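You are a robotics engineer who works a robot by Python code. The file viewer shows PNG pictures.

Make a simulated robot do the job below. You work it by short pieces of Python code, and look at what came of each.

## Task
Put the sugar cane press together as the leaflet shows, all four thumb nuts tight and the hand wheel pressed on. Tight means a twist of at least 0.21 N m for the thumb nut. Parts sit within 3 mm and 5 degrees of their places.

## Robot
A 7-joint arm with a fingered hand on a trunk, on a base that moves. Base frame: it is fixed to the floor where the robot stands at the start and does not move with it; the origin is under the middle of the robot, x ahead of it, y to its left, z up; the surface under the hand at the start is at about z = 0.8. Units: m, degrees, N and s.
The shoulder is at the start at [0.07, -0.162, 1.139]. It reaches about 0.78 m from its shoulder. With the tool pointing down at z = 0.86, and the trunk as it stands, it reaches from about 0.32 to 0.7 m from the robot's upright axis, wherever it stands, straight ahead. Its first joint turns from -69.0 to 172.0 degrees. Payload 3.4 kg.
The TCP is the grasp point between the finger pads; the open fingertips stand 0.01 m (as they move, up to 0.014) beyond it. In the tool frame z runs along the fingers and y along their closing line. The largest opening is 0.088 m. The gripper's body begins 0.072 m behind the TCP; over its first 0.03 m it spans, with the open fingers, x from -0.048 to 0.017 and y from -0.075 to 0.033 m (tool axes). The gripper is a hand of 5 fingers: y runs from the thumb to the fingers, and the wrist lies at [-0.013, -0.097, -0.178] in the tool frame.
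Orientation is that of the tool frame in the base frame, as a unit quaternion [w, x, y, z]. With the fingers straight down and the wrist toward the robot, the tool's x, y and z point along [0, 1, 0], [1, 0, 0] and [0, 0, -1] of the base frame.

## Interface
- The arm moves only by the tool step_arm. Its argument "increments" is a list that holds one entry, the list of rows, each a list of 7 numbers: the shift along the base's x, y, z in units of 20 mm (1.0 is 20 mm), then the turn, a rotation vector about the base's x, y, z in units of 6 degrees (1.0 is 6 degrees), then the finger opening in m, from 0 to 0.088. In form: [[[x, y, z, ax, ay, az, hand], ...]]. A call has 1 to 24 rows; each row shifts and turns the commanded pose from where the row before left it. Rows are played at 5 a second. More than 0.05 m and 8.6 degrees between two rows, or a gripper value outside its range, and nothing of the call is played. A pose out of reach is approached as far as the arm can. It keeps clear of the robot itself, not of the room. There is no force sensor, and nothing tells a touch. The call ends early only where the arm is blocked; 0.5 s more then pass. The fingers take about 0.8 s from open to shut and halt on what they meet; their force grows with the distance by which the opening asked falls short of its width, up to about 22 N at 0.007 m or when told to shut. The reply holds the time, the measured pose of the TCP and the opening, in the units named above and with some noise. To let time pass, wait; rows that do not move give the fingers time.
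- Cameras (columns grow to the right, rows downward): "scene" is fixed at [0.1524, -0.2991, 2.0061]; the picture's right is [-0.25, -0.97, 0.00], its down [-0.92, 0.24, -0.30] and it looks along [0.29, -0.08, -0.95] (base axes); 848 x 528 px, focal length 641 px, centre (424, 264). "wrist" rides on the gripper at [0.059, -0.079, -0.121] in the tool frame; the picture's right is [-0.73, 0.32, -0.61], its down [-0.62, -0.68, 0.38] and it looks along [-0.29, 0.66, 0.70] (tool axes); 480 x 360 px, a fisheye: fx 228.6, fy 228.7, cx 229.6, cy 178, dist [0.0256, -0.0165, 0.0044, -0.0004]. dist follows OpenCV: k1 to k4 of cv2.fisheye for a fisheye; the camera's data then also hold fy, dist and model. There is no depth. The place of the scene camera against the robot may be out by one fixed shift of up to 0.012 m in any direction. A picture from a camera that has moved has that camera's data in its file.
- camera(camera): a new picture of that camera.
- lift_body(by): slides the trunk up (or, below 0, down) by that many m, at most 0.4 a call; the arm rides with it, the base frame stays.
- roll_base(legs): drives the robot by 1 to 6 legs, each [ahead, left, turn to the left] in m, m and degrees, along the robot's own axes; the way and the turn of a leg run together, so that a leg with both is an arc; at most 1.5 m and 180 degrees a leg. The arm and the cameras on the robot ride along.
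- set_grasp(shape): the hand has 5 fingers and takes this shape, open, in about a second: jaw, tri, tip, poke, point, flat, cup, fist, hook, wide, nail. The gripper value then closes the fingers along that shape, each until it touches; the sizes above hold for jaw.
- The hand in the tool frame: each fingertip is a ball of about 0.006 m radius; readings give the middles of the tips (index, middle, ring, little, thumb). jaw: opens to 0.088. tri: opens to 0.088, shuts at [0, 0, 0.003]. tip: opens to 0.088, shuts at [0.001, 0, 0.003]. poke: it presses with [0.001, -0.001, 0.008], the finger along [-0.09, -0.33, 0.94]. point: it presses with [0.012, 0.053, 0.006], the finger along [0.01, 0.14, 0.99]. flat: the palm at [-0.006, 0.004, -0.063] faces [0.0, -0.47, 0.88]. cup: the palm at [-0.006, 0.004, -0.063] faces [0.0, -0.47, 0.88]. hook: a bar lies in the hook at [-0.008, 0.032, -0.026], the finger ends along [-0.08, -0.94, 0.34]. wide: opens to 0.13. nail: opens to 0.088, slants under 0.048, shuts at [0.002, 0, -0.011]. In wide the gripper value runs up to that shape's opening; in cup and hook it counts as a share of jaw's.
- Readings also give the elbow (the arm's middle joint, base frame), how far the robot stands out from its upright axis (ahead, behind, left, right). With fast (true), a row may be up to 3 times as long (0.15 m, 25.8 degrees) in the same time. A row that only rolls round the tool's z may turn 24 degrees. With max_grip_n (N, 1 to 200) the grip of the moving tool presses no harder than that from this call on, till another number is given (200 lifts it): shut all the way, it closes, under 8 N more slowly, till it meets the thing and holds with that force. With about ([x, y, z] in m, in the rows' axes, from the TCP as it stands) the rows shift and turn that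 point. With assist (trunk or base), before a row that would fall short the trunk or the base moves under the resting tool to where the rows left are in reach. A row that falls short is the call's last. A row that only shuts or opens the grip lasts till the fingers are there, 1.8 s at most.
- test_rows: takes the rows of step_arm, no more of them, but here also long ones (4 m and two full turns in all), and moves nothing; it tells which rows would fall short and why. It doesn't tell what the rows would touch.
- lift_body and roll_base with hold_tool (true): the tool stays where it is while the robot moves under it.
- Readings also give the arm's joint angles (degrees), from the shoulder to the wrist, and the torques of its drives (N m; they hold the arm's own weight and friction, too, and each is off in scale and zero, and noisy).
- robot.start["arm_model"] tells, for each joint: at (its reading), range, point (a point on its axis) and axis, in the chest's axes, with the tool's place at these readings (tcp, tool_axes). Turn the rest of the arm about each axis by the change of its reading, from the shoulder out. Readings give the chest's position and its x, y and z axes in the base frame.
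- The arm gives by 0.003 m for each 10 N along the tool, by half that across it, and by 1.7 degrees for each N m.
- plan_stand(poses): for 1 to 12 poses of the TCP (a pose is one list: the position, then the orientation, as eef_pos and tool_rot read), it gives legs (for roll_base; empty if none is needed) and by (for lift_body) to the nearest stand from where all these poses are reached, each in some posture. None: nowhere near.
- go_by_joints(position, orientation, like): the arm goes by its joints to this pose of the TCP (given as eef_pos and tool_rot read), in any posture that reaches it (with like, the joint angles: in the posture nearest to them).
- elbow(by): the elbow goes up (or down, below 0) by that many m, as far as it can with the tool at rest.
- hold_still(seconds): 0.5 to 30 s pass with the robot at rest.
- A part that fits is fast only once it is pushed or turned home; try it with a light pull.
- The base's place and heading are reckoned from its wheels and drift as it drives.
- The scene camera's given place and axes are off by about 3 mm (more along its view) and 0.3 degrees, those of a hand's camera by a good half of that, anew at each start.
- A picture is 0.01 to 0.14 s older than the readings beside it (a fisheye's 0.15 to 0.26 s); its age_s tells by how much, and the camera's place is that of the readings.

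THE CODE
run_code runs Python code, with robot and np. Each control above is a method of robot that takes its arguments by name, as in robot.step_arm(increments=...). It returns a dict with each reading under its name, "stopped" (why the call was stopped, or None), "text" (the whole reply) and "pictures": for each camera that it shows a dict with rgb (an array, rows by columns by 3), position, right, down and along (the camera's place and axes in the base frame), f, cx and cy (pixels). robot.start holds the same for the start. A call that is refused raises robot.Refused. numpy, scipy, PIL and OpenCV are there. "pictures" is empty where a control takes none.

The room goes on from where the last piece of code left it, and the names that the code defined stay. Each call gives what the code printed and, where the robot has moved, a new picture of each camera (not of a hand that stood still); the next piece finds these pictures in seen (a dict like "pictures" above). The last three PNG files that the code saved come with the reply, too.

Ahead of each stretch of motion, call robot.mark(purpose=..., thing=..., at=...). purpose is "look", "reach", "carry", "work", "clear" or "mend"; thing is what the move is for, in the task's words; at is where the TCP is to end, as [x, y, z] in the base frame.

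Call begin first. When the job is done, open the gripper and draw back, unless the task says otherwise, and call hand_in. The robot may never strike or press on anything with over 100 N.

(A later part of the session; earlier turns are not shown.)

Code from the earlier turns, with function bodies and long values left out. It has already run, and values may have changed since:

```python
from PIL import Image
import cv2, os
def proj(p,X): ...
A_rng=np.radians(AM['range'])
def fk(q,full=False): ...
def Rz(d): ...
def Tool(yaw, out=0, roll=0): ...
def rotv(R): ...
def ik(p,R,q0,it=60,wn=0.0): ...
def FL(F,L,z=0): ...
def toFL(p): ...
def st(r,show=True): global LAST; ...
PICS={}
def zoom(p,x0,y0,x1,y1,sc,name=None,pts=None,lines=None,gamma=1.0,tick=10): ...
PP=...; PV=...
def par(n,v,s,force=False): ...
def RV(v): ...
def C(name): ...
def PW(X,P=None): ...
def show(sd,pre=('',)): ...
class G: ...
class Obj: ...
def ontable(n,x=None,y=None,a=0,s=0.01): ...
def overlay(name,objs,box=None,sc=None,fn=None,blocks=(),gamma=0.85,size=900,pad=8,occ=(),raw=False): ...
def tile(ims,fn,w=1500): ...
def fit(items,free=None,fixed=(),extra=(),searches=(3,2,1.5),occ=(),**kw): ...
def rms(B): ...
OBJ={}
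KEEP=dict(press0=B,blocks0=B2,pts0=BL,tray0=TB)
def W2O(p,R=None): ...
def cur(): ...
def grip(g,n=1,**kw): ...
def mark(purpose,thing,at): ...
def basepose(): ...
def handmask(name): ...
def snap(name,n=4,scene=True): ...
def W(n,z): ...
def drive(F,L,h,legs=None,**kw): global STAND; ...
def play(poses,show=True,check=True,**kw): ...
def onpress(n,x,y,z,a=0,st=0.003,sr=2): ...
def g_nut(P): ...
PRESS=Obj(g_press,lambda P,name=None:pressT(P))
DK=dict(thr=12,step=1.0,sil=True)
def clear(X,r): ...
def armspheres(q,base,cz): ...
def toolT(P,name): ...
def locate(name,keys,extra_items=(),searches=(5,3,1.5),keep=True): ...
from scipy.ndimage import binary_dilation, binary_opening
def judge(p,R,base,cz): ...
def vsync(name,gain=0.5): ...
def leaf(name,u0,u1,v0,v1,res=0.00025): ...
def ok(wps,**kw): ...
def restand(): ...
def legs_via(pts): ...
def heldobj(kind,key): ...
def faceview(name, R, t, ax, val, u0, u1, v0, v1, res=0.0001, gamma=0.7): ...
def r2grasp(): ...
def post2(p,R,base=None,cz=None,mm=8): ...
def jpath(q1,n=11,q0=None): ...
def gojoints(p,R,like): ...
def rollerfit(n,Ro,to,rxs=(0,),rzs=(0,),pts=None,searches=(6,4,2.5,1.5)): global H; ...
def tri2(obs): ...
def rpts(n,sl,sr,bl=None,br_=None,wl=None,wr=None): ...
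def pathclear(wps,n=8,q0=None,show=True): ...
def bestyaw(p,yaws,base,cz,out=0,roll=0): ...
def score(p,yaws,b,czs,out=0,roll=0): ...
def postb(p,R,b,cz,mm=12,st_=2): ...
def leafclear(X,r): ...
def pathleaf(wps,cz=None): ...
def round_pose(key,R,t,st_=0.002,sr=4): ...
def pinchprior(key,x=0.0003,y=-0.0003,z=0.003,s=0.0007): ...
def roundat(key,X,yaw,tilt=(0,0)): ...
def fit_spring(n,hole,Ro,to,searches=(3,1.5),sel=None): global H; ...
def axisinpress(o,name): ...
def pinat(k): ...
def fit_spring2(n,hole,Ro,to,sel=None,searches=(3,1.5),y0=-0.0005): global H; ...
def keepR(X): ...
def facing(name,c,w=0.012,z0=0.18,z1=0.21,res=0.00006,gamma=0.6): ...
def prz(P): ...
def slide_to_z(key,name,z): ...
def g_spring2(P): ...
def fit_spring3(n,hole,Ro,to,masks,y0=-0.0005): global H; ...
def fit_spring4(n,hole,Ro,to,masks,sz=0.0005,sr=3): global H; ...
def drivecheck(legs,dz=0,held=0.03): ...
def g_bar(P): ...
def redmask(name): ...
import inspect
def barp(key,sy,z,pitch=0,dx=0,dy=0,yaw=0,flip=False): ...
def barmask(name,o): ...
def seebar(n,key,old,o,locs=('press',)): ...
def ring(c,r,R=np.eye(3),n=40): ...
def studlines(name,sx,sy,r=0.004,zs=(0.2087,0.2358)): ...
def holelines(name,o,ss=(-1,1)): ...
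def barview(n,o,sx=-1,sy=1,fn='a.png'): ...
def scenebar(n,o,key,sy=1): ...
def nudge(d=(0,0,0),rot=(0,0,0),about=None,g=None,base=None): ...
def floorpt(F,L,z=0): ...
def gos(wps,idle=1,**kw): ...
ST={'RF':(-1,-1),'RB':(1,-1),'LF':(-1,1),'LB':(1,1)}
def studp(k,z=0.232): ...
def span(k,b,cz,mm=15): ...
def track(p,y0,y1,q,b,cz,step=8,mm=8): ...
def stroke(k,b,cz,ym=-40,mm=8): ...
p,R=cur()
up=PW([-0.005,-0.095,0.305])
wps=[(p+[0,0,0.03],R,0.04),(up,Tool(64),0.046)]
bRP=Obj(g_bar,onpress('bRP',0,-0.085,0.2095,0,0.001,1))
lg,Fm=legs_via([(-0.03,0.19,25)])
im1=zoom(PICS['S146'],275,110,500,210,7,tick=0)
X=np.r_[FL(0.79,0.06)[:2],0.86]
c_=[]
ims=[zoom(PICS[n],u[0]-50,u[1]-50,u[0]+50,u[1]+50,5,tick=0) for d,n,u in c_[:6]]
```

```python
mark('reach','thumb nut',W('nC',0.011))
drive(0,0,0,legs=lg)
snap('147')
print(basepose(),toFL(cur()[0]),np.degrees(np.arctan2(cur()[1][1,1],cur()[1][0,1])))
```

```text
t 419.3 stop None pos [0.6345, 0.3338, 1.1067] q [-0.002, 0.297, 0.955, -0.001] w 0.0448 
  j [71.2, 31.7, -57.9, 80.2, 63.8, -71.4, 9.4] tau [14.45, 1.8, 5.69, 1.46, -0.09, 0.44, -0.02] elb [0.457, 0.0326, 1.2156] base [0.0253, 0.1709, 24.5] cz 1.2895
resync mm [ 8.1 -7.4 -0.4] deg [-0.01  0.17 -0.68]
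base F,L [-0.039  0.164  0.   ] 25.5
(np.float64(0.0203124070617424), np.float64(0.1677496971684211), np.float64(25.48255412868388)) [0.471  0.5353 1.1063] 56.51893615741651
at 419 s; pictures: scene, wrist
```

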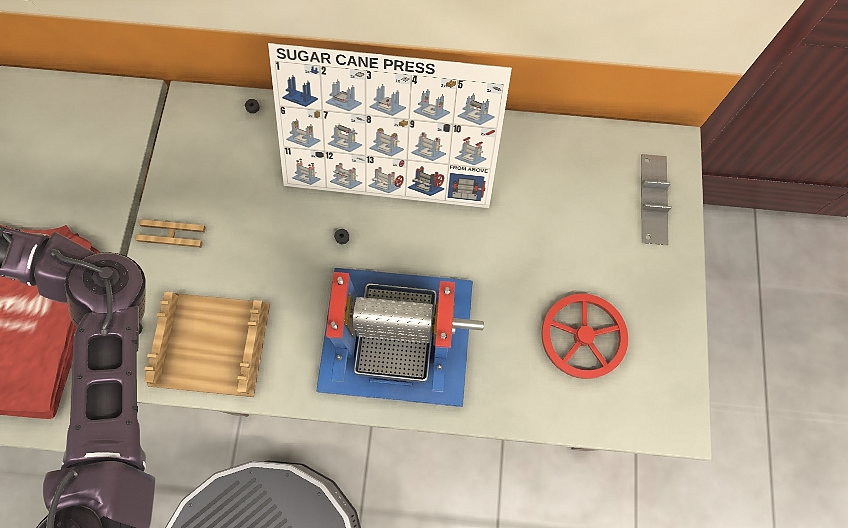

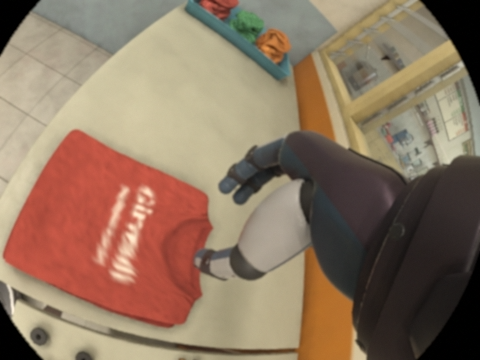

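```python
print([m for m in dir(G) if not m.startswith('__')])
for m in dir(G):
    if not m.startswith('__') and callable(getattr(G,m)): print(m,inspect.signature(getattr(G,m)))
g=g_nut(PV); print({k:(np.shape(v) if not isinstance(v,list) else len(v)) for k,v in g.__dict__.items()})
g=G(); g.box(0,1,0,2,0,3); print(g.__dict__)
g=G(); g.circ((0,0,1),2,0.5,4); print(g.__dict__)
print(g_nut(PV).__dict__)
```

```text
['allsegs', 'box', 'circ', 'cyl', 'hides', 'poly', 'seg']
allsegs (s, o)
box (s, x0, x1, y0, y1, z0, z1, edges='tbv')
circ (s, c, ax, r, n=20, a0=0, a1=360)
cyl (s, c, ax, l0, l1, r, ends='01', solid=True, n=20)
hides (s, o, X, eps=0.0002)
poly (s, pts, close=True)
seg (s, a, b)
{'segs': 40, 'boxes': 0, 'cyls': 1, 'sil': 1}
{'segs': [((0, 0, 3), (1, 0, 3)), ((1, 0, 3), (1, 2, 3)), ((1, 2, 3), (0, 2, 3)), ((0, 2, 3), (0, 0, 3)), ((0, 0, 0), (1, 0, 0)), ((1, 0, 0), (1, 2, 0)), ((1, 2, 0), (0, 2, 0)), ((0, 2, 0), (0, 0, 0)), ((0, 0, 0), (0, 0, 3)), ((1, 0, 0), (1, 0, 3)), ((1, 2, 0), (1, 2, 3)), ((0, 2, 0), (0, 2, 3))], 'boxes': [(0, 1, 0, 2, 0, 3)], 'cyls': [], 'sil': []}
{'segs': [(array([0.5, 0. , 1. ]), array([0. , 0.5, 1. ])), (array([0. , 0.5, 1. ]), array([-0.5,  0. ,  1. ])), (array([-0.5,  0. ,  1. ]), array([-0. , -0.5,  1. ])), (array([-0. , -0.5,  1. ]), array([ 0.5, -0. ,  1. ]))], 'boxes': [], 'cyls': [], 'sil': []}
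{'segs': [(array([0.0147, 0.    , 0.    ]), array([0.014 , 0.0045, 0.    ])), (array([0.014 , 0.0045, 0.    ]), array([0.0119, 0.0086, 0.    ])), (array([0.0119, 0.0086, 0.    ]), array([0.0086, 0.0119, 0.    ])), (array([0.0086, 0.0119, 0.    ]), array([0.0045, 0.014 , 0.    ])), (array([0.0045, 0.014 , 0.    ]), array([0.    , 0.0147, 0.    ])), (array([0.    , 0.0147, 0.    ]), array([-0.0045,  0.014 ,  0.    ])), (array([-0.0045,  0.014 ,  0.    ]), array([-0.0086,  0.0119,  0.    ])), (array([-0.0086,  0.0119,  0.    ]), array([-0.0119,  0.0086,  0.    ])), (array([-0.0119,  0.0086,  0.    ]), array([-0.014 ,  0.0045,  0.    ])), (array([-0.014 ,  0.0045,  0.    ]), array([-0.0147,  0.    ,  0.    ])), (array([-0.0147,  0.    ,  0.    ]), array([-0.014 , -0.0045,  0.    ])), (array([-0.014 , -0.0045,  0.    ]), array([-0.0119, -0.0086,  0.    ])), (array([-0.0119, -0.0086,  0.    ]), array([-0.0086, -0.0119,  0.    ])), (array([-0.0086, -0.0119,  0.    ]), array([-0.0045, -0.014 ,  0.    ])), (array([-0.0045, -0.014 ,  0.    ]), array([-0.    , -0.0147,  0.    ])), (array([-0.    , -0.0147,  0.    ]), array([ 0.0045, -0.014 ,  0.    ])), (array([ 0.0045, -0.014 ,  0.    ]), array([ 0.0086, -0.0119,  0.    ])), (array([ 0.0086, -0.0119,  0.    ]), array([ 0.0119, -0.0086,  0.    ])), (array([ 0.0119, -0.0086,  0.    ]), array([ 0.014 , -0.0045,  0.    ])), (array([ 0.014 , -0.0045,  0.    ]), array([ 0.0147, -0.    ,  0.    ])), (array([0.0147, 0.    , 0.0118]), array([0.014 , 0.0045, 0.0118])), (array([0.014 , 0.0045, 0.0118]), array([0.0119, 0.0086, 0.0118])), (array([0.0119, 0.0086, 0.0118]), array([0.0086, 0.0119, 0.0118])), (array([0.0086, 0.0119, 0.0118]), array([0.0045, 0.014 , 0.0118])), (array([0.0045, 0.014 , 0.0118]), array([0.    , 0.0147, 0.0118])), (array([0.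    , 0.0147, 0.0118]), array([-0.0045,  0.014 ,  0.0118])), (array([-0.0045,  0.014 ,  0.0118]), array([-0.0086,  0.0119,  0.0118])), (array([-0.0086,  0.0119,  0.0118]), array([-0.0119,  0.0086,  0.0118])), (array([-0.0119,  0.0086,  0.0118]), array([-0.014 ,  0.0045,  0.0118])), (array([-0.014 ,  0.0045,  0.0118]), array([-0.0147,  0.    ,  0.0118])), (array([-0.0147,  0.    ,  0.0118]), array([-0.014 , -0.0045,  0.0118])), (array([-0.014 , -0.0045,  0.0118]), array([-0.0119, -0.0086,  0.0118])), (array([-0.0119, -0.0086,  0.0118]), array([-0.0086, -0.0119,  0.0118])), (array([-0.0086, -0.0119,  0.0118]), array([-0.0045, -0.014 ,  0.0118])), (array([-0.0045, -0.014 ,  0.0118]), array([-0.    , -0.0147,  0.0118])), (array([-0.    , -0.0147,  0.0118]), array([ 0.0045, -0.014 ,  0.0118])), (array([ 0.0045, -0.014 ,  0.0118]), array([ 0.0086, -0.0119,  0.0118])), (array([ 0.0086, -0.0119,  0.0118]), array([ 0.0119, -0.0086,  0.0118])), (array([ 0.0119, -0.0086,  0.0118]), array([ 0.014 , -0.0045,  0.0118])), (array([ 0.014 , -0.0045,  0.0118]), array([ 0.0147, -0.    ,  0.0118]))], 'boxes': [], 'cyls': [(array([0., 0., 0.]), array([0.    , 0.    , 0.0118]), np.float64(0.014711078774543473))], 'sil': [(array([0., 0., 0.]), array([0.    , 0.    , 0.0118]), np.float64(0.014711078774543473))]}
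at 419 s; pictures: none, as the robot has not moved
```

```python
par('de_R',0.015,0.002); par('de_h',0.012,0.002); par('de_r',0.0043,0.001)
def g_dec(P):
    g=G(); R=P['de_R']; h=P['de_h']; an=np.radians(18+36*np.arange(10)); V=np.c_[R*np.cos(an),R*np.sin(an)]
    for i in range(10):
        a,b=V[i],V[(i+1)%10]
        g.seg((*a,h),(*b,h)); g.seg((*a,0),(*b,0)); g.seg((*a,0),(*a,h))
    g.circ((0,0,h),2,P['de_r'],10)
    g.cyls.append((np.zeros(3),np.array([0,0,h]),R*0.96))
    return g
NK=dict(thr=6,step=1.0,crowd=1.0)
def fitnut_pic(k,n,a0s=(0,9,18,27),kw=DK):
    best=None
    for a0 in a0s:
        key='tn'+k+n
        for s in('_x','_y','_a'): PV.pop(key+s,None); PP.pop(key+s,None)
        o=Obj(g_dec,ontable(key,PV[k+'_x'],PV[k+'_y'],a0,0.005))
        sd,B=fit([(o,n,kw)],free=[key+'_'],searches=(4,2.5,1.5))
        r=np.concatenate([f(PV) for f in B]); sc=np.sqrt(np.mean(np.minimum(r**2,4)))
        if best is None or sc<best[0]: best=(sc,PV[key+'_x'],PV[key+'_y'],PV[key+'_a'],len(r),sd[key+'_a'])
    PV[key+'_x'],PV[key+'_y'],PV[key+'_a']=best[1:4]
    return o,best
ims=[];NI=[]
for k,ns in(('nC',('W73','W71','W75','W41')),('nD',('W41','W43','W44','W40')),('nB',('W98','W97','W18','W17'))):
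    for n in ns:
        o,b=fitnut_pic(k,n); NI.append((o,n,DK)); print(k,n,np.round(b,4),round(b[3]%36,1)); ims.append(overlay(n,[o],size=400,gamma=0.6))
tile(ims,'a.png',1700)
```

```text
nC W73 [ 0.5121  0.5354  0.1707 -5.7583 82.      1.7291] 30.2
nC W71 [ 0.5446  0.5352  0.1706 -3.7951 82.      1.7095] 32.2
nC W75 [ 0.6463  0.5354  0.1709 28.4414 91.      1.8929] 28.4
nC W41 [ 0.3079  0.5356  0.1708 -1.3763 69.      2.2868] 34.6
nD W41 [ 0.3927  0.4639  0.2108 -8.0217 72.      1.6162] 28.0
nD W43 [ 0.4559  0.4637  0.2106 27.391  72.      1.7299] 27.4
nD W44 [ 0.3973  0.4636  0.21   29.2498 74.      1.8126] 29.2
nD W40 [ 0.4005  0.465   0.2104 -4.0953 82.      2.0891] 31.9
nB W98 [ 0.5292  0.9524 -0.1326 19.3531 71.      2.1813] 19.4
nB W97 [ 0.4671  0.9513 -0.1322 -0.8329 80.      2.334 ] 35.2
nB W18 [ 0.3862  0.9511 -0.134  33.7059 66.      2.5496] 33.7
nB W17 [ 0.3445  0.9507 -0.1336 -4.3012 73.      2.6249] 31.7
at 419 s; pictures: a.png
```

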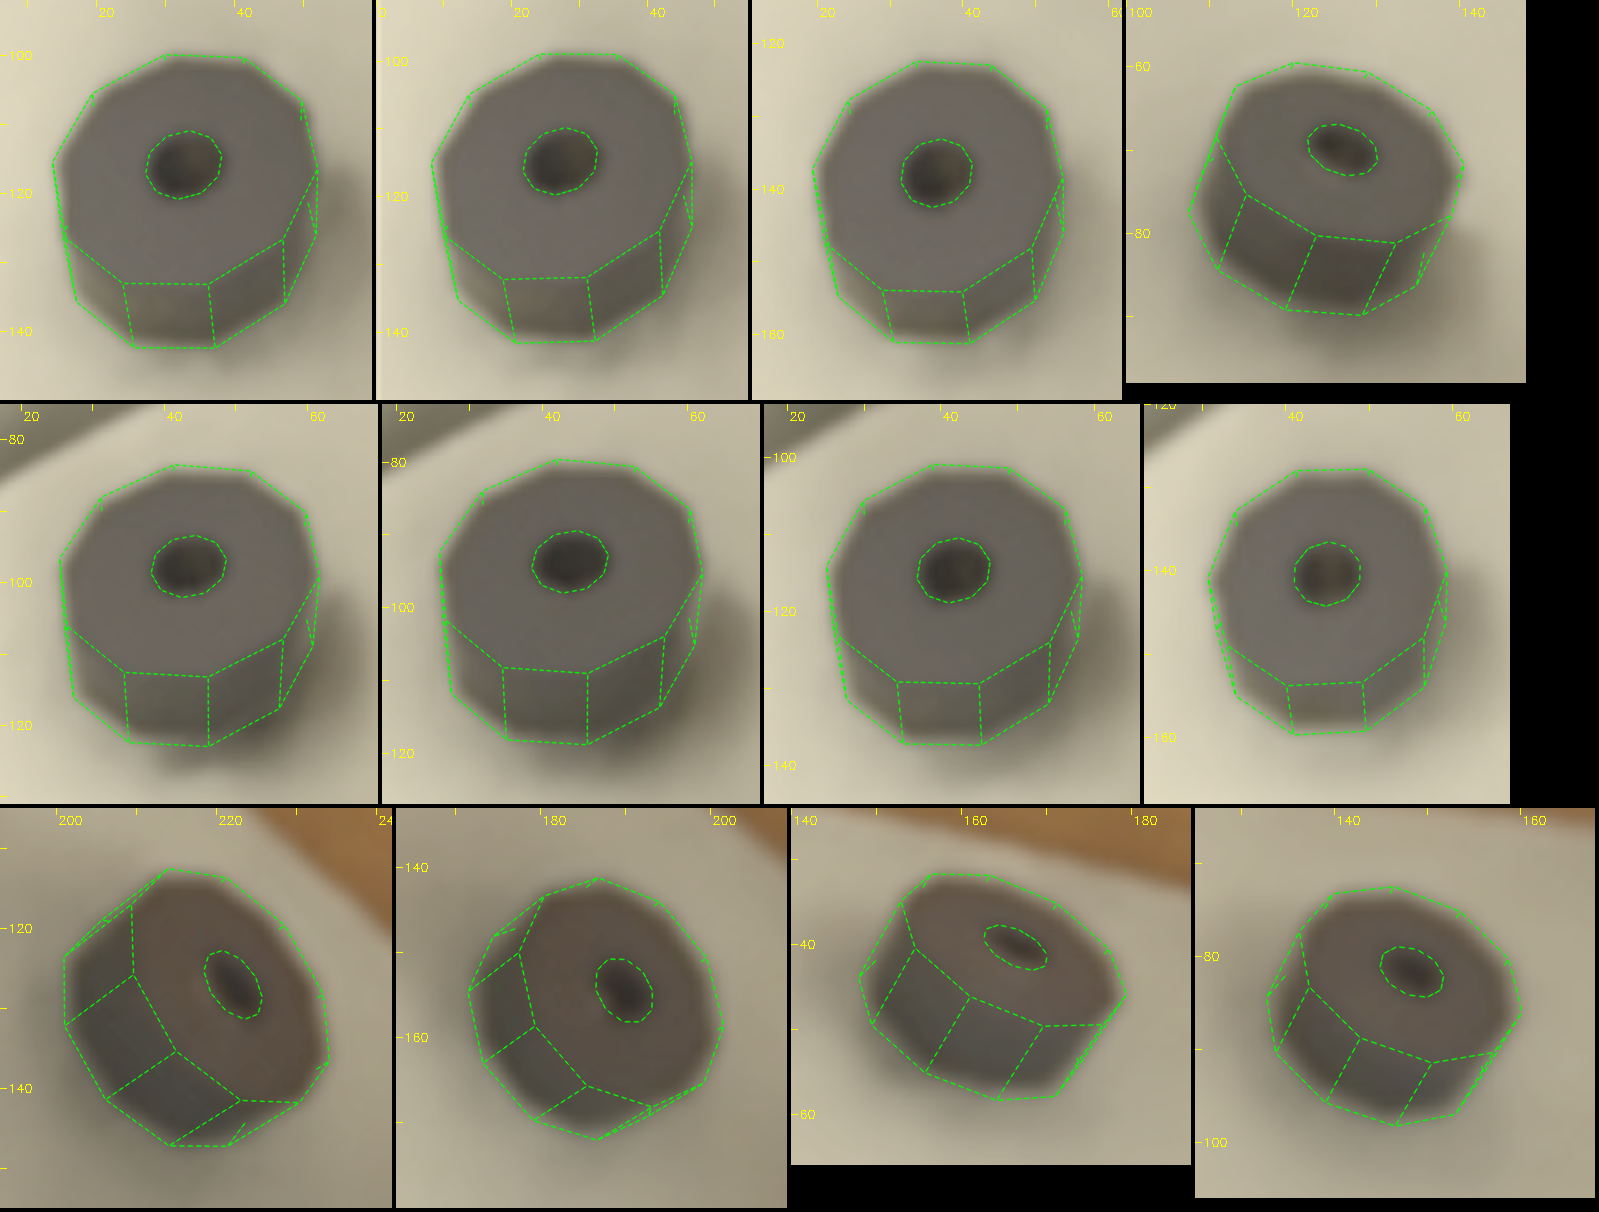

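```python
sd,B=fit([(o,n,NK) for o,n,_ in NI[:8]],free=['tnnC','tnnD','de_'],searches=(2,1.5)); show(sd,('de_',)); rms(B)
print([round(PV[k]%36,1) for k in PV if k.startswith(('tnnC','tnnD')) and k.endswith('_a')])
for k,a in(('nC',31),('nD',28.5),('nB',33),('nA',0)):
    OBJ[k+'d']=Obj(g_dec,ontable(k+'d',PV[k+'_x'],PV[k+'_y'],a,0.003))
p,R=cur(); b=basepose()
for y in(-5,31,67): print(y,judge(W('nC',0.012),Tool(y),b,1.29))
for k in ST: print(k,stroke(k,b,1.29))
print(bestyaw(W('nA',0.011),range(-160,100,10),b,1.29))
```

```text
de_R=15.4(0.1)  de_h=10.9(0.2)  de_r=4.5(0.1)
W73:144/0.29 W71:146/0.36 W75:128/0.19 W41:128/0.30 W41:97/0.27 W43:101/0.12 W44:107/0.15 W40:98/0.20
[np.float64(31.1), np.float64(32.9), np.float64(30.5), np.float64(35.0), np.float64(32.9), np.float64(30.9), np.float64(31.4), np.float64(1.7)]
-5 (18, 89, 89)
31 (44, 81, 89)
67 (57, 82, 89)
RF (152, -128, 24, [-5, 123, -103, 104, -66, -35, -135])
RB (160, -152, 8, [-33, 121, -85, 91, -70, -38, -112])
LF (176, -88, 88, [27, 129, -88, 134, 16, -40, 133])
LB (232, -160, 72, [-2, 127, -68, 119, 14, -28, 150])
y-70 m32 c31/59
at 419 s; pictures: none, as the robot has not moved
```

```python
def sim(wps,q0=None,start=None,b=None,cz=None,detail=False):
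    b=b or basepose(); cz=cz or LAST['chest position'][2]; q=np.radians(LAST['joint angles'] if q0 is None else q0); Rb_=Rz(b[2]); o=np.array([b[0],b[1],cz])
    p0,R0=fk(q); p0=Rb_@p0+o; R0=Rb_@R0; mm=99; cc=1; ee=0; ll=1
    for w in wps:
        p1,R1=w[0],w[1]; rv=rotv(R1@R0.T); n=int(max(1,np.ceil(max(np.linalg.norm(p1-p0)/0.025,np.degrees(np.linalg.norm(rv))/8))))
        for i in range(1,n+1):
            p=p0+(p1-p0)*i/n; R=RV(rv*i/n)@R0; q,e,a=ik(Rb_.T@(p-o),Rb_.T@R,q,12); X,r,pts=armspheres(q,b,cz)
            m=np.degrees(np.minimum(q-A_rng[:,0],A_rng[:,1]-q)); mm=min(mm,m.min()); cc=min(cc,clear(X,r)); ee=max(ee,e); ll=min(ll,leafclear(X,r))
            if detail: print('   ',np.degrees(q).round().astype(int),round(m.min()),round(clear(X,r)*1e3))
        p0,R0=p1,R1
    return np.degrees(q),dict(m=round(mm),c=round(cc*1e3),e=round(ee*1e3),l=round(ll*1e3))
pC=W('nC',0.0112)
for yp in(31,67):
    q1,i1=sim([(pC+[0,0,0.1],Tool(yp)),(pC,Tool(yp))]); print('pick',yp,q1.round(),i1)
    for k in ST:
        for y in(70,40,10,-20):
            q2,i2=sim([(pC+[0,0,0.12],Tool(yp)),(PW([0,0.22,0.29]),Tool((yp+y)/2)),(studp(k,0.28),Tool(y)),(studp(k,0.24),Tool(y))],q1)
            if i2['m']<5 or i2['e']>1: continue
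            lo,ql=track(studp(k),y,y-260,q2,b,1.29,mm=6); hi,qh=track(studp(k),y,y+100,q2,b,1.29,mm=6)
            print('  ',k,y,q2.round().astype(int),i2,lo,hi,ql.round().astype(int))
```

```text
pick 31 [ 26.  50. -61.  93.  19. -42.  54.] {'m': 10, 'c': 79, 'e': 0, 'l': 56}
   RF 10 [  28  122 -119   81   49   49   54] {'m': 11, 'c': 79, 'e': 0, 'l': 58} -94.0 42.0 [  81  133 -105  108   51  -74  107]
   RF -20 [  44  133 -114   97   43   13   73] {'m': 8, 'c': 79, 'e': 0, 'l': 58} -108.0 44.0 [  67  127 -102  104   61  -74  123]
   RB 10 [  16  112 -109   64   51   54   64] {'m': 13, 'c': 79, 'e': 0, 'l': 58} -110.0 26.0 [ 62 114 -96  86  67 -74 118]
   RB -20 [  27  122 -105   83   50   20   79] {'m': 10, 'c': 79, 'e': 0, 'l': 58} -116.0 28.0 [ 47 112 -88  83  76 -71 124]
   LF 70 [  71  124 -101   94  142  -61  -98] {'m': 15, 'c': 79, 'e': 0, 'l': 58} -2.0 86.0 [ 38 132 -99 123 154   9 -47]
   LF 40 [ -3 127 -87 106  56  46  28] {'m': 8, 'c': 79, 'e': 0, 'l': 58} -32.0 136.0 [ -7 132 -79 132 157  37  -3]
   LF 10 [ 37 132 -98 119  53   7  45] {'m': 9, 'c': 79, 'e': 0, 'l': 58} -46.0 106.0 [  87  133 -109  134   38  -68   88]
   LF -20 [  54  134 -100  130   30  -28   87] {'m': 8, 'c': 79, 'e': 0, 'l': 58} -60.0 76.0 [ 64 125 -99 135  39 -69 116]
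   LB 70 [  67  110  -96   74  147  -68 -101] {'m': 8, 'c': 79, 'e': 0, 'l': 58} -2.0 78.0 [ 31 124 -88 109 155   2 -41]
   LB 40 [-14 123 -75  90  53  51  42] {'m': 8, 'c': 79, 'e': 0, 'l': 58} -32.0 80.0 [-21 132 -66 118 154  28  12]
   LB 10 [ 16 124 -83 105  57  17  53] {'m': 13, 'c': 79, 'e': 0, 'l': 58} -62.0 90.0 [ 75 116 -99 119  46 -73 105]
   LB -20 [ 41 124 -88 116  40 -22  86] {'m': 10, 'c': 79, 'e': 0, 'l': 58} -76.0 76.0 [ 51 112 -82 117  53 -75 123]
pick 67 [ 31.  51. -63.  82.  73. -29. -23.] {'m': 11, 'c': 85, 'e': 0, 'l': 23}
   RF 40 [  81  128 -111   62  150  -70 -100] {'m': 8, 'c': 85, 'e': 0, 'l': 29} -16.0 40 [  61  137 -114   94  157  -14  -54]
   RF 10 [  82  138 -108   81  137  -46  -66] {'m': 7, 'c': 85, 'e': 0, 'l': 29} -46.0 34.0 [  31  130 -109  106  156   13  -11]
   RB 10 [  82  125 -108   64  141  -49  -67] {'m': 17, 'c': 85, 'e': 0, 'l': 29} -46.0 34.0 [ 20 122 -98  92 157   6  -3]
   RB -20 [  68  129 -107   83  122  -23  -18] {'m': 14, 'c': 85, 'e': 0, 'l': 29} -60.0 28.0 [ -8 122 -86  95 152  11  29]
   LF 70 [  60  123  -98   94  151  -57 -105] {'m': 13, 'c': 85, 'e': 0, 'l': 29} 38.0 94.0 [  57  129 -102  106  157  -30  -86]
   LF 40 [  66  131 -102  106  143  -37  -75] {'m': 13, 'c': 85, 'e': 0, 'l': 29} -8.0 88.0 [ 33 131 -97 125 157  15 -42]
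   LF 10 [  52  134 -101  119  123   -8  -30] {'m': 8, 'c': 85, 'e': 0, 'l': 29} -22.0 74.0 [ 10 130 -87 130 154  30 -17]
   LF -20 [  68  136 -103  130   42  -35   69] {'m': 7, 'c': 85, 'e': 0, 'l': 29} -52.0 76.0 [  80  130 -107  135   37  -70   99]
   LB 70 [  55  110  -91   74  154  -65 -106] {'m': 10, 'c': 85, 'e': 0, 'l': 29} 62.0 78.0 [  56  112  -94   78  157  -58 -101]
   LB 40 [ 64 119 -97  90 147 -42 -76] {'m': 17, 'c': 85, 'e': 0, 'l': 29} -8.0 72.0 [ 23 124 -84 111 156   8 -34]
   LB 10 [ 53 124 -95 105 127 -15 -30] {'m': 19, 'c': 85, 'e': 0, 'l': 29} -22.0 74.0 [ -3 127 -73 116 152  21  -6]
   LB -20 [ 56 125 -94 116  50 -29  70] {'m': 17, 'c': 85, 'e': 0, 'l': 29} -68.0 76.0 [ 67 114 -94 118  48 -74 113]
at 419 s; pictures: none, as the robot has not moved
```

```python
p,R=cur(); Hn=W('nC',0.05)
wps=[(Hn+(p-Hn)*[0.45,0.45,0.62],Tool(42),0.046),(Hn+[0,0,0.04],Tool(31),0.048),(Hn,Tool(31),0.048)]
print(ok(wps),sim(wps))
gos(wps,v=0.04,vend=0.012)
snap('148')
B=locate('W148',['press'],extra_items=[(OBJ['nCd'],'W148',DK),(OBJ['nDd'],'W148',DK)],searches=(14,8,4,2))
Image.fromarray(overlay('W148',[OBJ['nCd'],OBJ['nDd'],PRESS],box=(0,0,480,360),size=1300)).save('a.png')
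```

```text
(True, 'every row is in reach') (array([ 27.7522,  53.5514, -60.0915, 101.1105,  22.0708, -47.3275,  53.3248]), {'m': 10, 'c': 79, 'e': 0, 'l': 60})
t 421.7 stop None pos [0.5371, 0.1628, 0.8518] q [-0.002, 0.498, 0.867, 0.001] w 0.0461 
  j [31.1, 54.6, -65.2, 102.6, 20.9, -47.2, 57.1] tau [7.76, 5.93, 5.17, 2.56, -0.46, 0.23, 0.04] elb [0.3578, -0.1176, 1.1269] base [0.0253, 0.171, 24.5] cz 1.2905
  rows 11 err mm [-3.4 -2.1  1.8] deg [0.21 0.14 0.24]
W148tx=0.0(1.5)  W148ty=0.3(1.5)  W148tz=-1.1(0.3)  st15a=0.89(0.15)  st15x=-4.5(1.5)  st15y=1.9(1.9)
  rot [ 0.01  0.02 -0.01] W148:71/0.34 W148:69/0.43
at 422 s; pictures: scene, wrist, a.png
```

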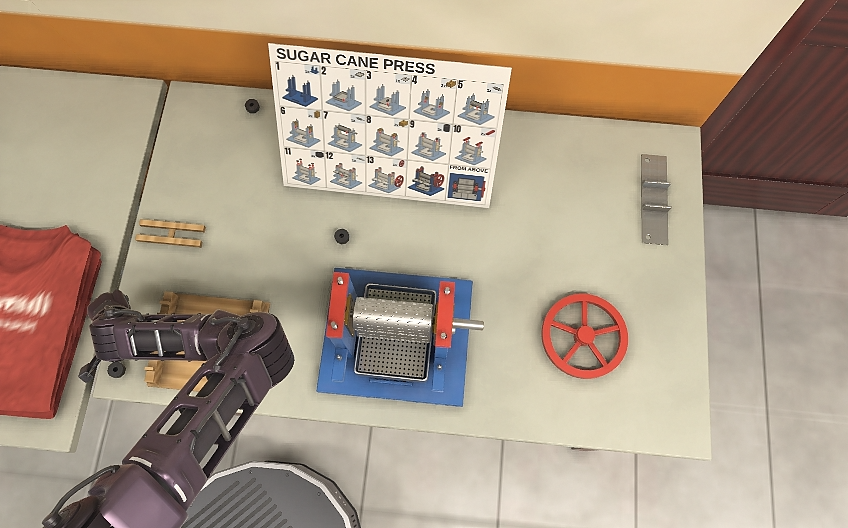

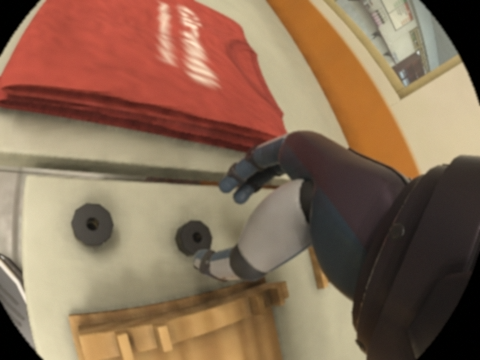

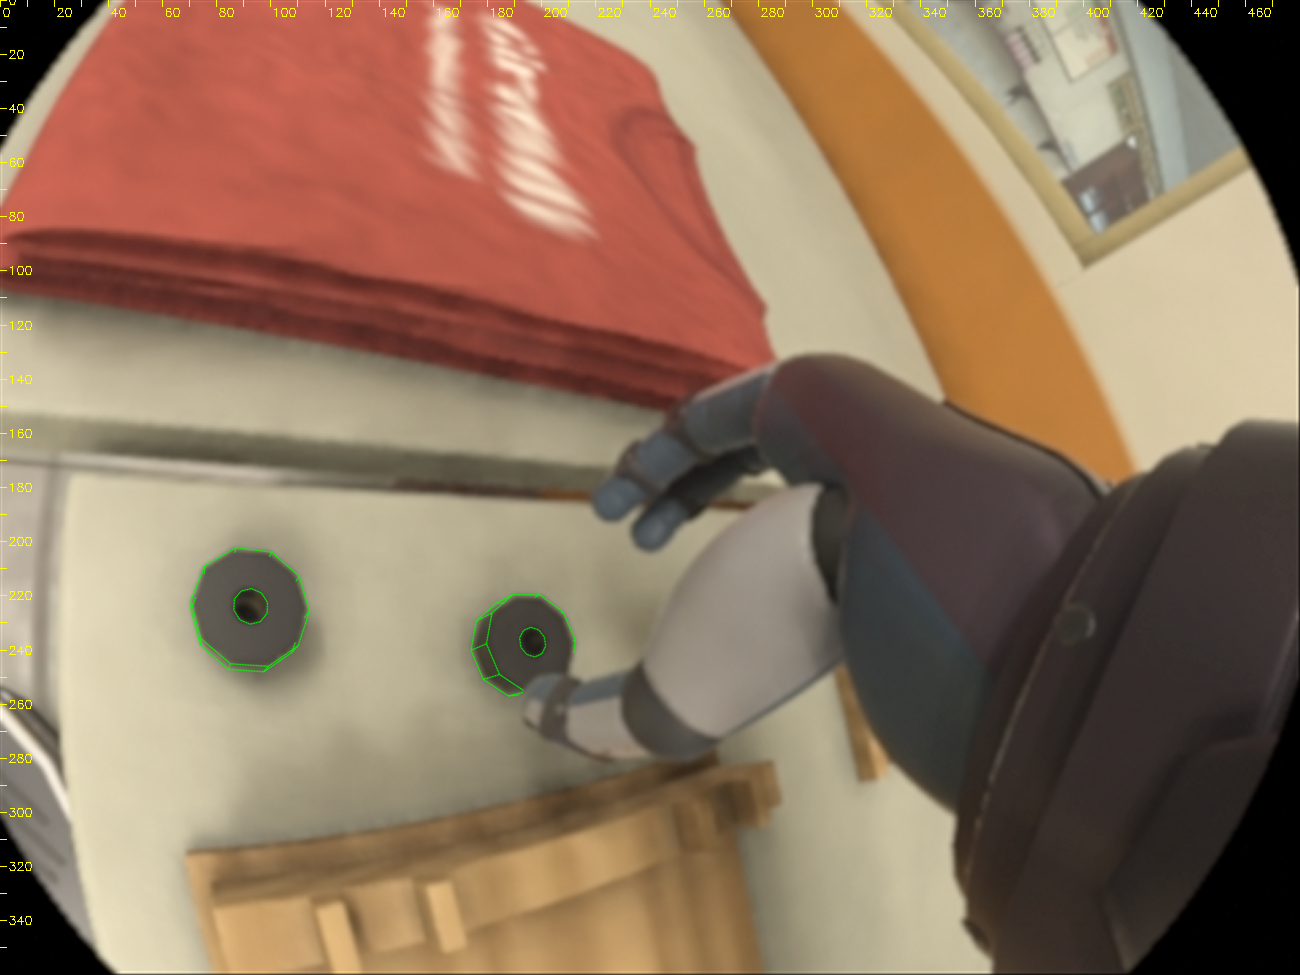

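```python
sd,B=fit([(OBJ['nCd'],'W148',NK),(OBJ['nDd'],'W148',NK)],free=['nCd_a','nDd_a'],searches=(2,1.5)); show(sd,('nCd','nDd'))
vsync('W148',0.7)
yaw=31.0; tgt=np.array([PV['nCd_x'],PV['nCd_y'],0.8017+0.0098])-Tool(yaw)[:,1]*0.0005
wps=[(tgt+[0,0,0.014],Tool(yaw),0.046),(tgt,Tool(yaw),0.044)]
print(ok(wps)); gos(wps,v=0.014,v0=0.008,vend=0.004)
snap('149',scene=False)
B=locate('W149',['press'],extra_items=[(OBJ['nCd'],'W149',DK),(OBJ['nDd'],'W149',DK)],searches=(4,2,1.5))
def intool(o,n):
    R,t=toolT(PV,n); Rb,tb=o.pose(PV,n); M=R.T@Rb; print('in tool',(R.T@(tb-t)*1e3).round(1),'tilt',np.degrees(M[:2,2]).round(1),'flat at',round((np.degrees(np.arctan2(M[0,0],M[1,0]))+18)%36-18,1)); return M,R.T@(tb-t)
intool(OBJ['nCd'],'W149'); print(LAST['fingertips'])
Image.fromarray(overlay('W149',[OBJ['nCd']],box=(170,160,270,270),size=800,gamma=0.6)).save('a.png')
```

```text
nCd_a=28.82(1.57)  nDd_a=28.80(1.53)
vsync mm [-1.1 -0.7  0.7] deg [0.36 0.09 0.29]
(True, 'every row is in reach')
t 423.4 stop None pos [0.5423, 0.1612, 0.8108] q [0.0, 0.502, 0.865, -0.002] w 0.0453 
  j [28.5, 50.5, -65.3, 94.3, 17.5, -42.4, 57.2] tau [8.61, 5.32, 4.55, 1.86, -0.32, 0.26, -0.03] elb [0.3487, -0.1028, 1.1033] base [0.0253, 0.171, 24.5] cz 1.2905
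  rows 5 err mm [ 2.8  0.8 -0.7] deg [-0.2   0.11 -0.37]
W149tx=-0.1(0.2)  W149ty=1.4(0.2)  W149tz=-1.6(0.4)
  rot [-0.01  0.03 -0.  ] W149:30/0.42 W149:36/0.66
in tool [-1.4 -1.4  6.1] tilt [-0.1 -0.3] flat at -1.8
[[0.0076, 0.0282, 0.0028], [-0.0075, 0.0277, 0.0036], [-0.021, -0.0058, -0.0473], [-0.0301, -0.0074, -0.052], [0.0005, -0.0282, 0.0027]]
at 423 s; pictures: scene, wrist, a.png
```

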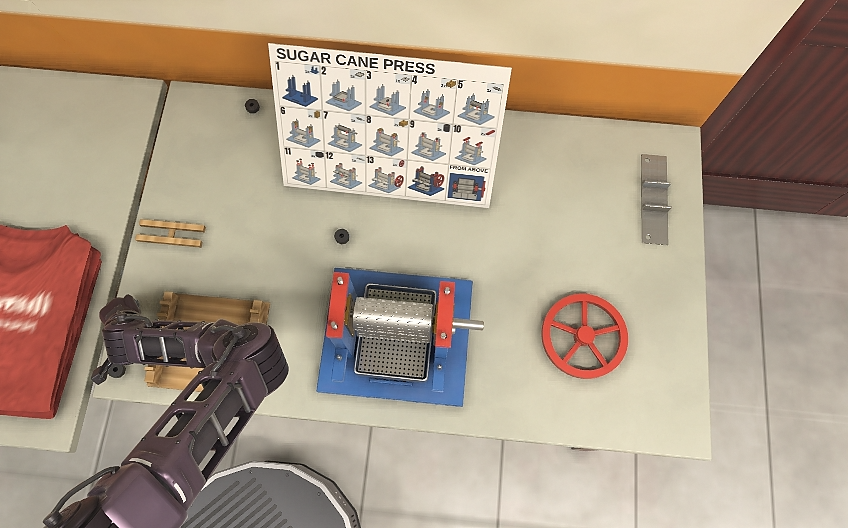

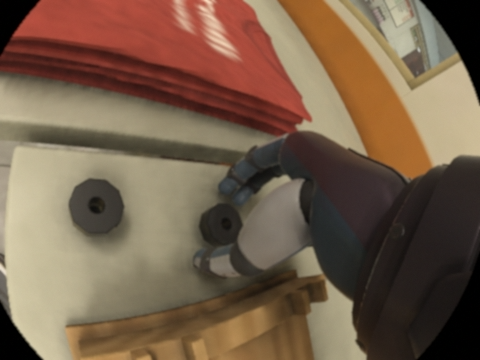

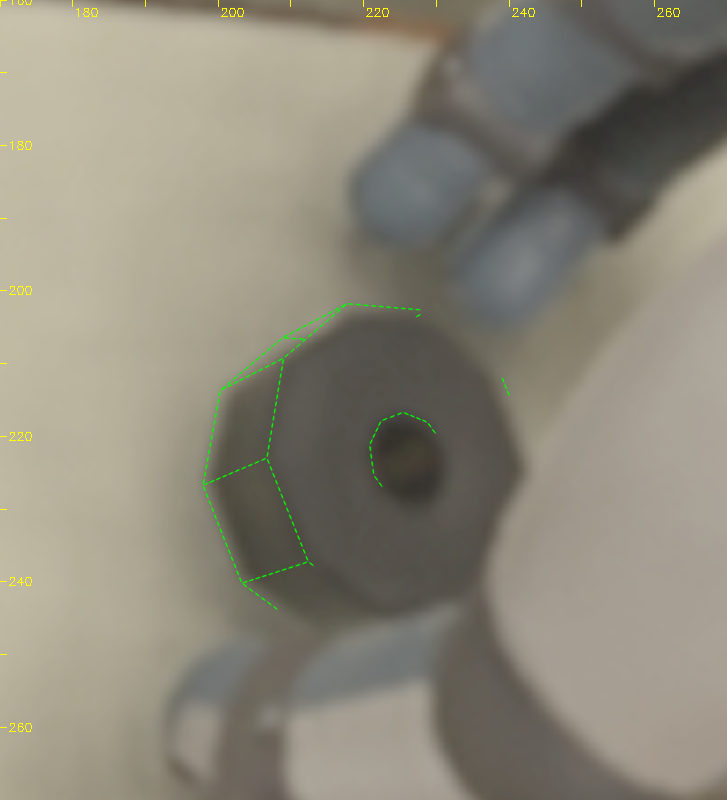

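```python
from scipy.ndimage import binary_erosion
def nutmask(name,er=2):
    handmask(name); m=PICS[name]['mask']; im=cv2.GaussianBlur(PICS[name]['rgb'],(0,0),0.7).astype(float)
    blue=(im[...,2]-im[...,0])>3; g=im.mean(2)
    PICS[name]['mask']=binary_dilation(binary_erosion(m,iterations=5)|(m&(blue|(g>75))),iterations=er)
nutmask('W149'); im=PICS['W149']['rgb'].copy(); m=PICS['W149']['mask']; e=m&~binary_erosion(m); im[e]=(255,255,0)
print(PICS['W149']['rgb'][215,222],PICS['W149']['rgb'][222,226],PICS['W149']['rgb'][228,203],PICS['W149']['rgb'][250,225],PICS['W149']['rgb'][245,238],PICS['W149']['rgb'][197,238])
B=locate('W149',['press'],extra_items=[(OBJ['nCd'],'W149',NK),(OBJ['nDd'],'W149',NK)],searches=(2.5,2,1.5)); intool(OBJ['nCd'],'W149')
print(toolT(PV,'W149')[1],PV['tab'],PICS['W149']['read']['eef_pos'])
tile([zoom(im,170,160,270,270,7,gamma=0.6),overlay('W149',[OBJ['nCd']],box=(170,160,270,270),size=770,gamma=0.6),overlay('W149',[OBJ['nDd']],size=400,gamma=0.6)],'a.png',1900)
```

```text
[41 38 34] [26 24 18] [40 37 28] [67 71 70] [78 72 62] [63 70 71]
W149tx=-0.2(0.2)  W149ty=1.3(0.2)  W149tz=-0.9(0.3)
  rot [-0.    0.06 -0.02] W149:52/0.88 W149:223/0.53
in tool [-1.4 -1.2  6.8] tilt [-0.  -0.3] flat at -1.8
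[0.5359 0.1724 0.8084] 0.8016732951485951 [0.5423, 0.1612, 0.8108]
at 423 s; pictures: a.png
```

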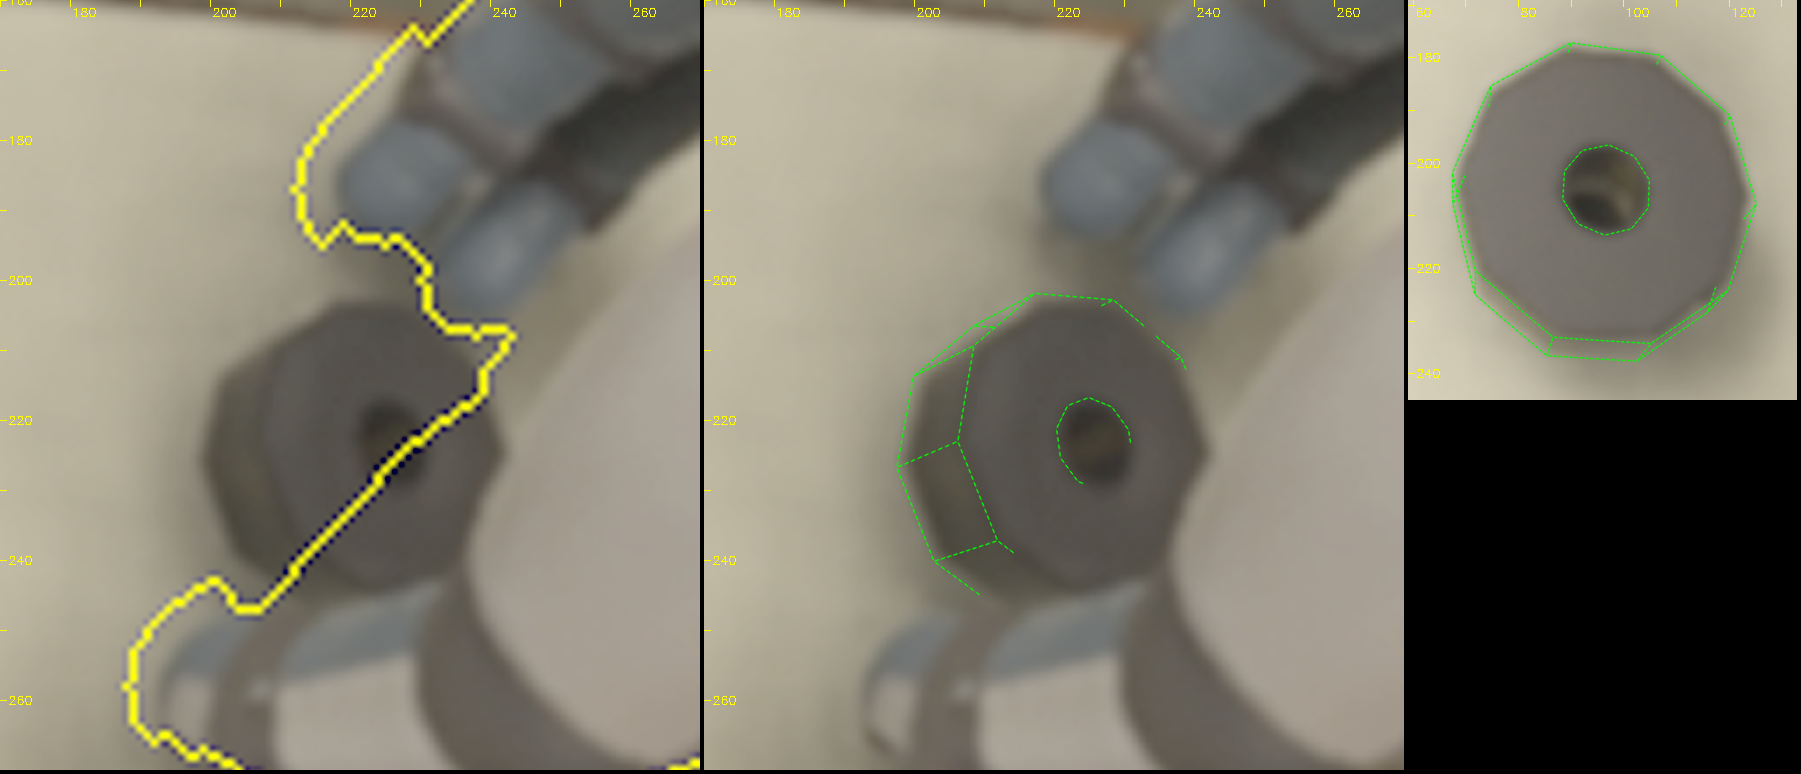

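```python
def nutmask(name,er=1):
    handmask(name); m=PICS[name]['mask']; im=cv2.GaussianBlur(PICS[name]['rgb'],(0,0),0.7).astype(float)
    blue=(im[...,2]-im[...,0])>1; g=im.mean(2); mm=binary_dilation(m,iterations=2)
    core=np.zeros((360,480),np.uint8); cv2.fillPoly(core,[np.array([(243,222),(238,236),(234,244),(232,275),(270,300),(479,359),(479,120),(290,120),(270,190),(250,208)],np.int32)],1)
    PICS[name]['mask']=binary_dilation(binary_opening(m&(blue|(g>66)))|(core>0),iterations=er)
for n in('W148','W149'): nutmask(n); KEEP.pop('loc'+n,None)
PP['de_R']=(0.015,0.001); PP['de_h']=(0.012,0.001)
its=[(OBJ[k],n,NK) for k in('nCd','nDd') for n in('W148','W149')]
sd,B=fit(its,free=['de_','nCd_','nDd_','W148t','W149t'],searches=(2,1.5,1.5)); show(sd,('de_','nCd','nDd','W148t','W149t')); rms(B)
intool(OBJ['nCd'],'W149')
im=PICS['W149']['rgb'].copy(); m=PICS['W149']['mask']; e=m&~binary_erosion(m); im[e]=(255,255,0)
tile([zoom(im,170,160,270,270,7,gamma=0.6),overlay('W149',[OBJ['nCd']],box=(170,160,270,270),size=770,gamma=0.6),overlay('W149',[OBJ['nDd']],size=400,gamma=1)],'a.png',1900)
```

```text
W148tx=-0.0(1.0)  W148ty=-0.3(1.0)  W148tz=-0.1(1.2)  W149tx=-0.3(1.0)  W149ty=0.6(1.0)  W149tz=0.0(0.9)  de_R=15.6(0.1)  de_h=9.9(0.4)  de_r=4.9(0.1)  nCd_a=27.63(1.36)  nCd_x=536.6(1.1)  nCd_y=169.6(1.0)  nDd_a=30.84(1.00)  nDd_x=464.8(1.0)  nDd_y=210.7(1.0)
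W148:84/0.20 W149:62/0.26 W148:171/0.30 W149:233/0.23
in tool [-2.2 -0.4  7.7] tilt [-0.  -0.3] flat at -3.0
at 423 s; pictures: a.png
```

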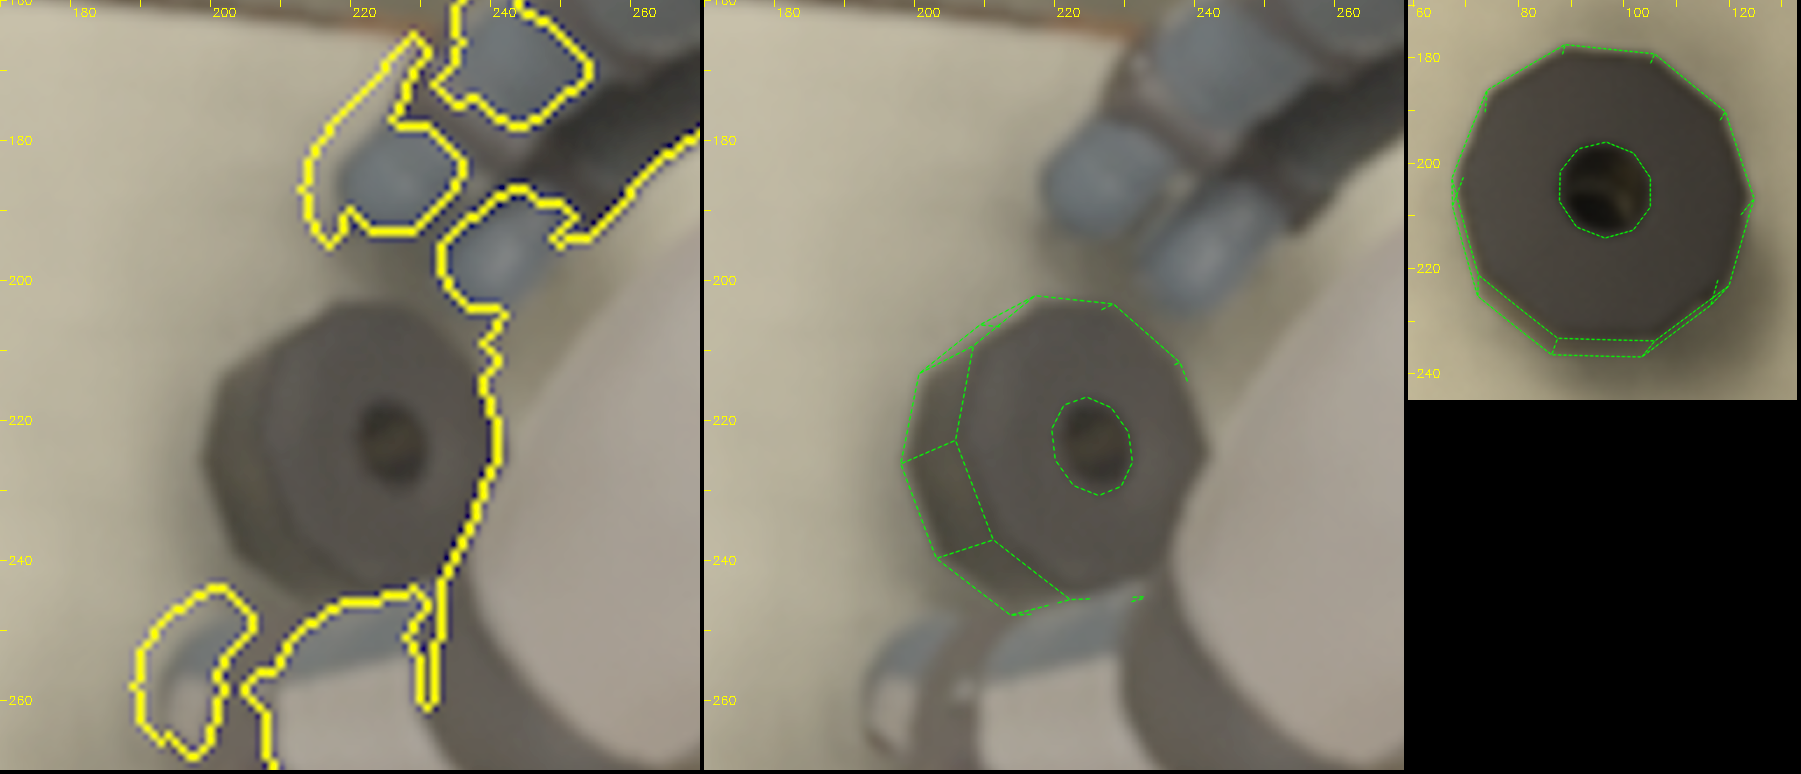

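```python
PV['de_h']=0.0105; PV['de_R']=0.0155; PV['de_r']=0.0047
p,R=cur(); q=p+R@[-0.0017,-0.0004,-0.0007]; R2=Tool(29.5)@Tool(31).T@R
play([(*W2O(q,R2),0.040),(*W2O(q,R2),0.037)])
r=grip(0.0,n=4,max_grip_n=12)
print(LAST['fingertips'],LAST['gripper_width'])
snap('150',scene=False); nutmask('W150')
B=locate('W150',['press'],extra_items=[(OBJ['nDd'],'W150',NK)],searches=(4,2,1.5))
def nut_on_table(k,n):
    o=OBJ[k+'d']; PP[k+'d_x']=(PV[k+'d_x'],0.004); PP[k+'d_y']=(PV[k+'d_y'],0.004); PP[k+'d_a']=(PV[k+'d_a'],8)
    sd,B=fit([(o,n,NK)],free=[k+'d_'],searches=(5,3,1.5)); show(sd,(k+'d_',)); rms(B); return intool(o,n)
M,t=nut_on_table('nC','W150')
Image.fromarray(overlay('W150',[OBJ['nCd']],box=(170,160,270,270),size=800,gamma=0.6,raw=True)).save('a.png')
```

```text
t 424.5 stop None pos [0.5417, 0.1601, 0.8118] q [0.004, 0.512, 0.859, 0.0] w 0.0367 
  j [27.8, 50.5, -64.6, 94.8, 16.2, -43.4, 58.6] tau [8.28, 5.49, 4.65, 2.12, -0.35, 0.23, 0.0] elb [0.3466, -0.105, 1.1036] base [0.0253, 0.171, 24.5] cz 1.2905
  rows 2 err mm [ 1.7  1.4 -0.4] deg [-0.23 -0.39 -0.21]
t 426.2 stop None pos [0.5418, 0.1601, 0.8118] q [0.003, 0.512, 0.859, 0.0] w 0.0238 
  j [27.8, 50.5, -64.6, 94.7, 16.2, -43.3, 58.6] tau [8.15, 5.59, 4.55, 2.26, -0.38, 0.21, 0.0] elb [0.3466, -0.105, 1.1036] base [0.0253, 0.1709, 24.5] cz 1.2905
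  rows 4 err mm [ 1.8  1.4 -0.4] deg [-0.18 -0.3  -0.21]
[[0.0066, 0.0169, 0.0028], [-0.0074, 0.0166, 0.0026], [-0.0213, -0.0056, -0.0508], [-0.0296, -0.0073, -0.0558], [0.0014, -0.0177, 0.0019]] 0.0238
W150tx=0.1(1.5)  W150ty=0.2(1.5)  W150tz=-0.7(0.4)  st15a=1.17(0.49)  st15x=-4.2(1.5)  st15y=-0.2(3.8)
  rot [0.01 0.01 0.  ] W150:217/0.29
nCd_a=26.62(1.42)  nCd_x=540.8(0.2)  nCd_y=170.7(0.3)
W150:51/0.21
in tool [-0.8  2.9  8.5] tilt [-0.4  0.1] flat at -2.9
at 426 s; pictures: scene, wrist, a.png
```

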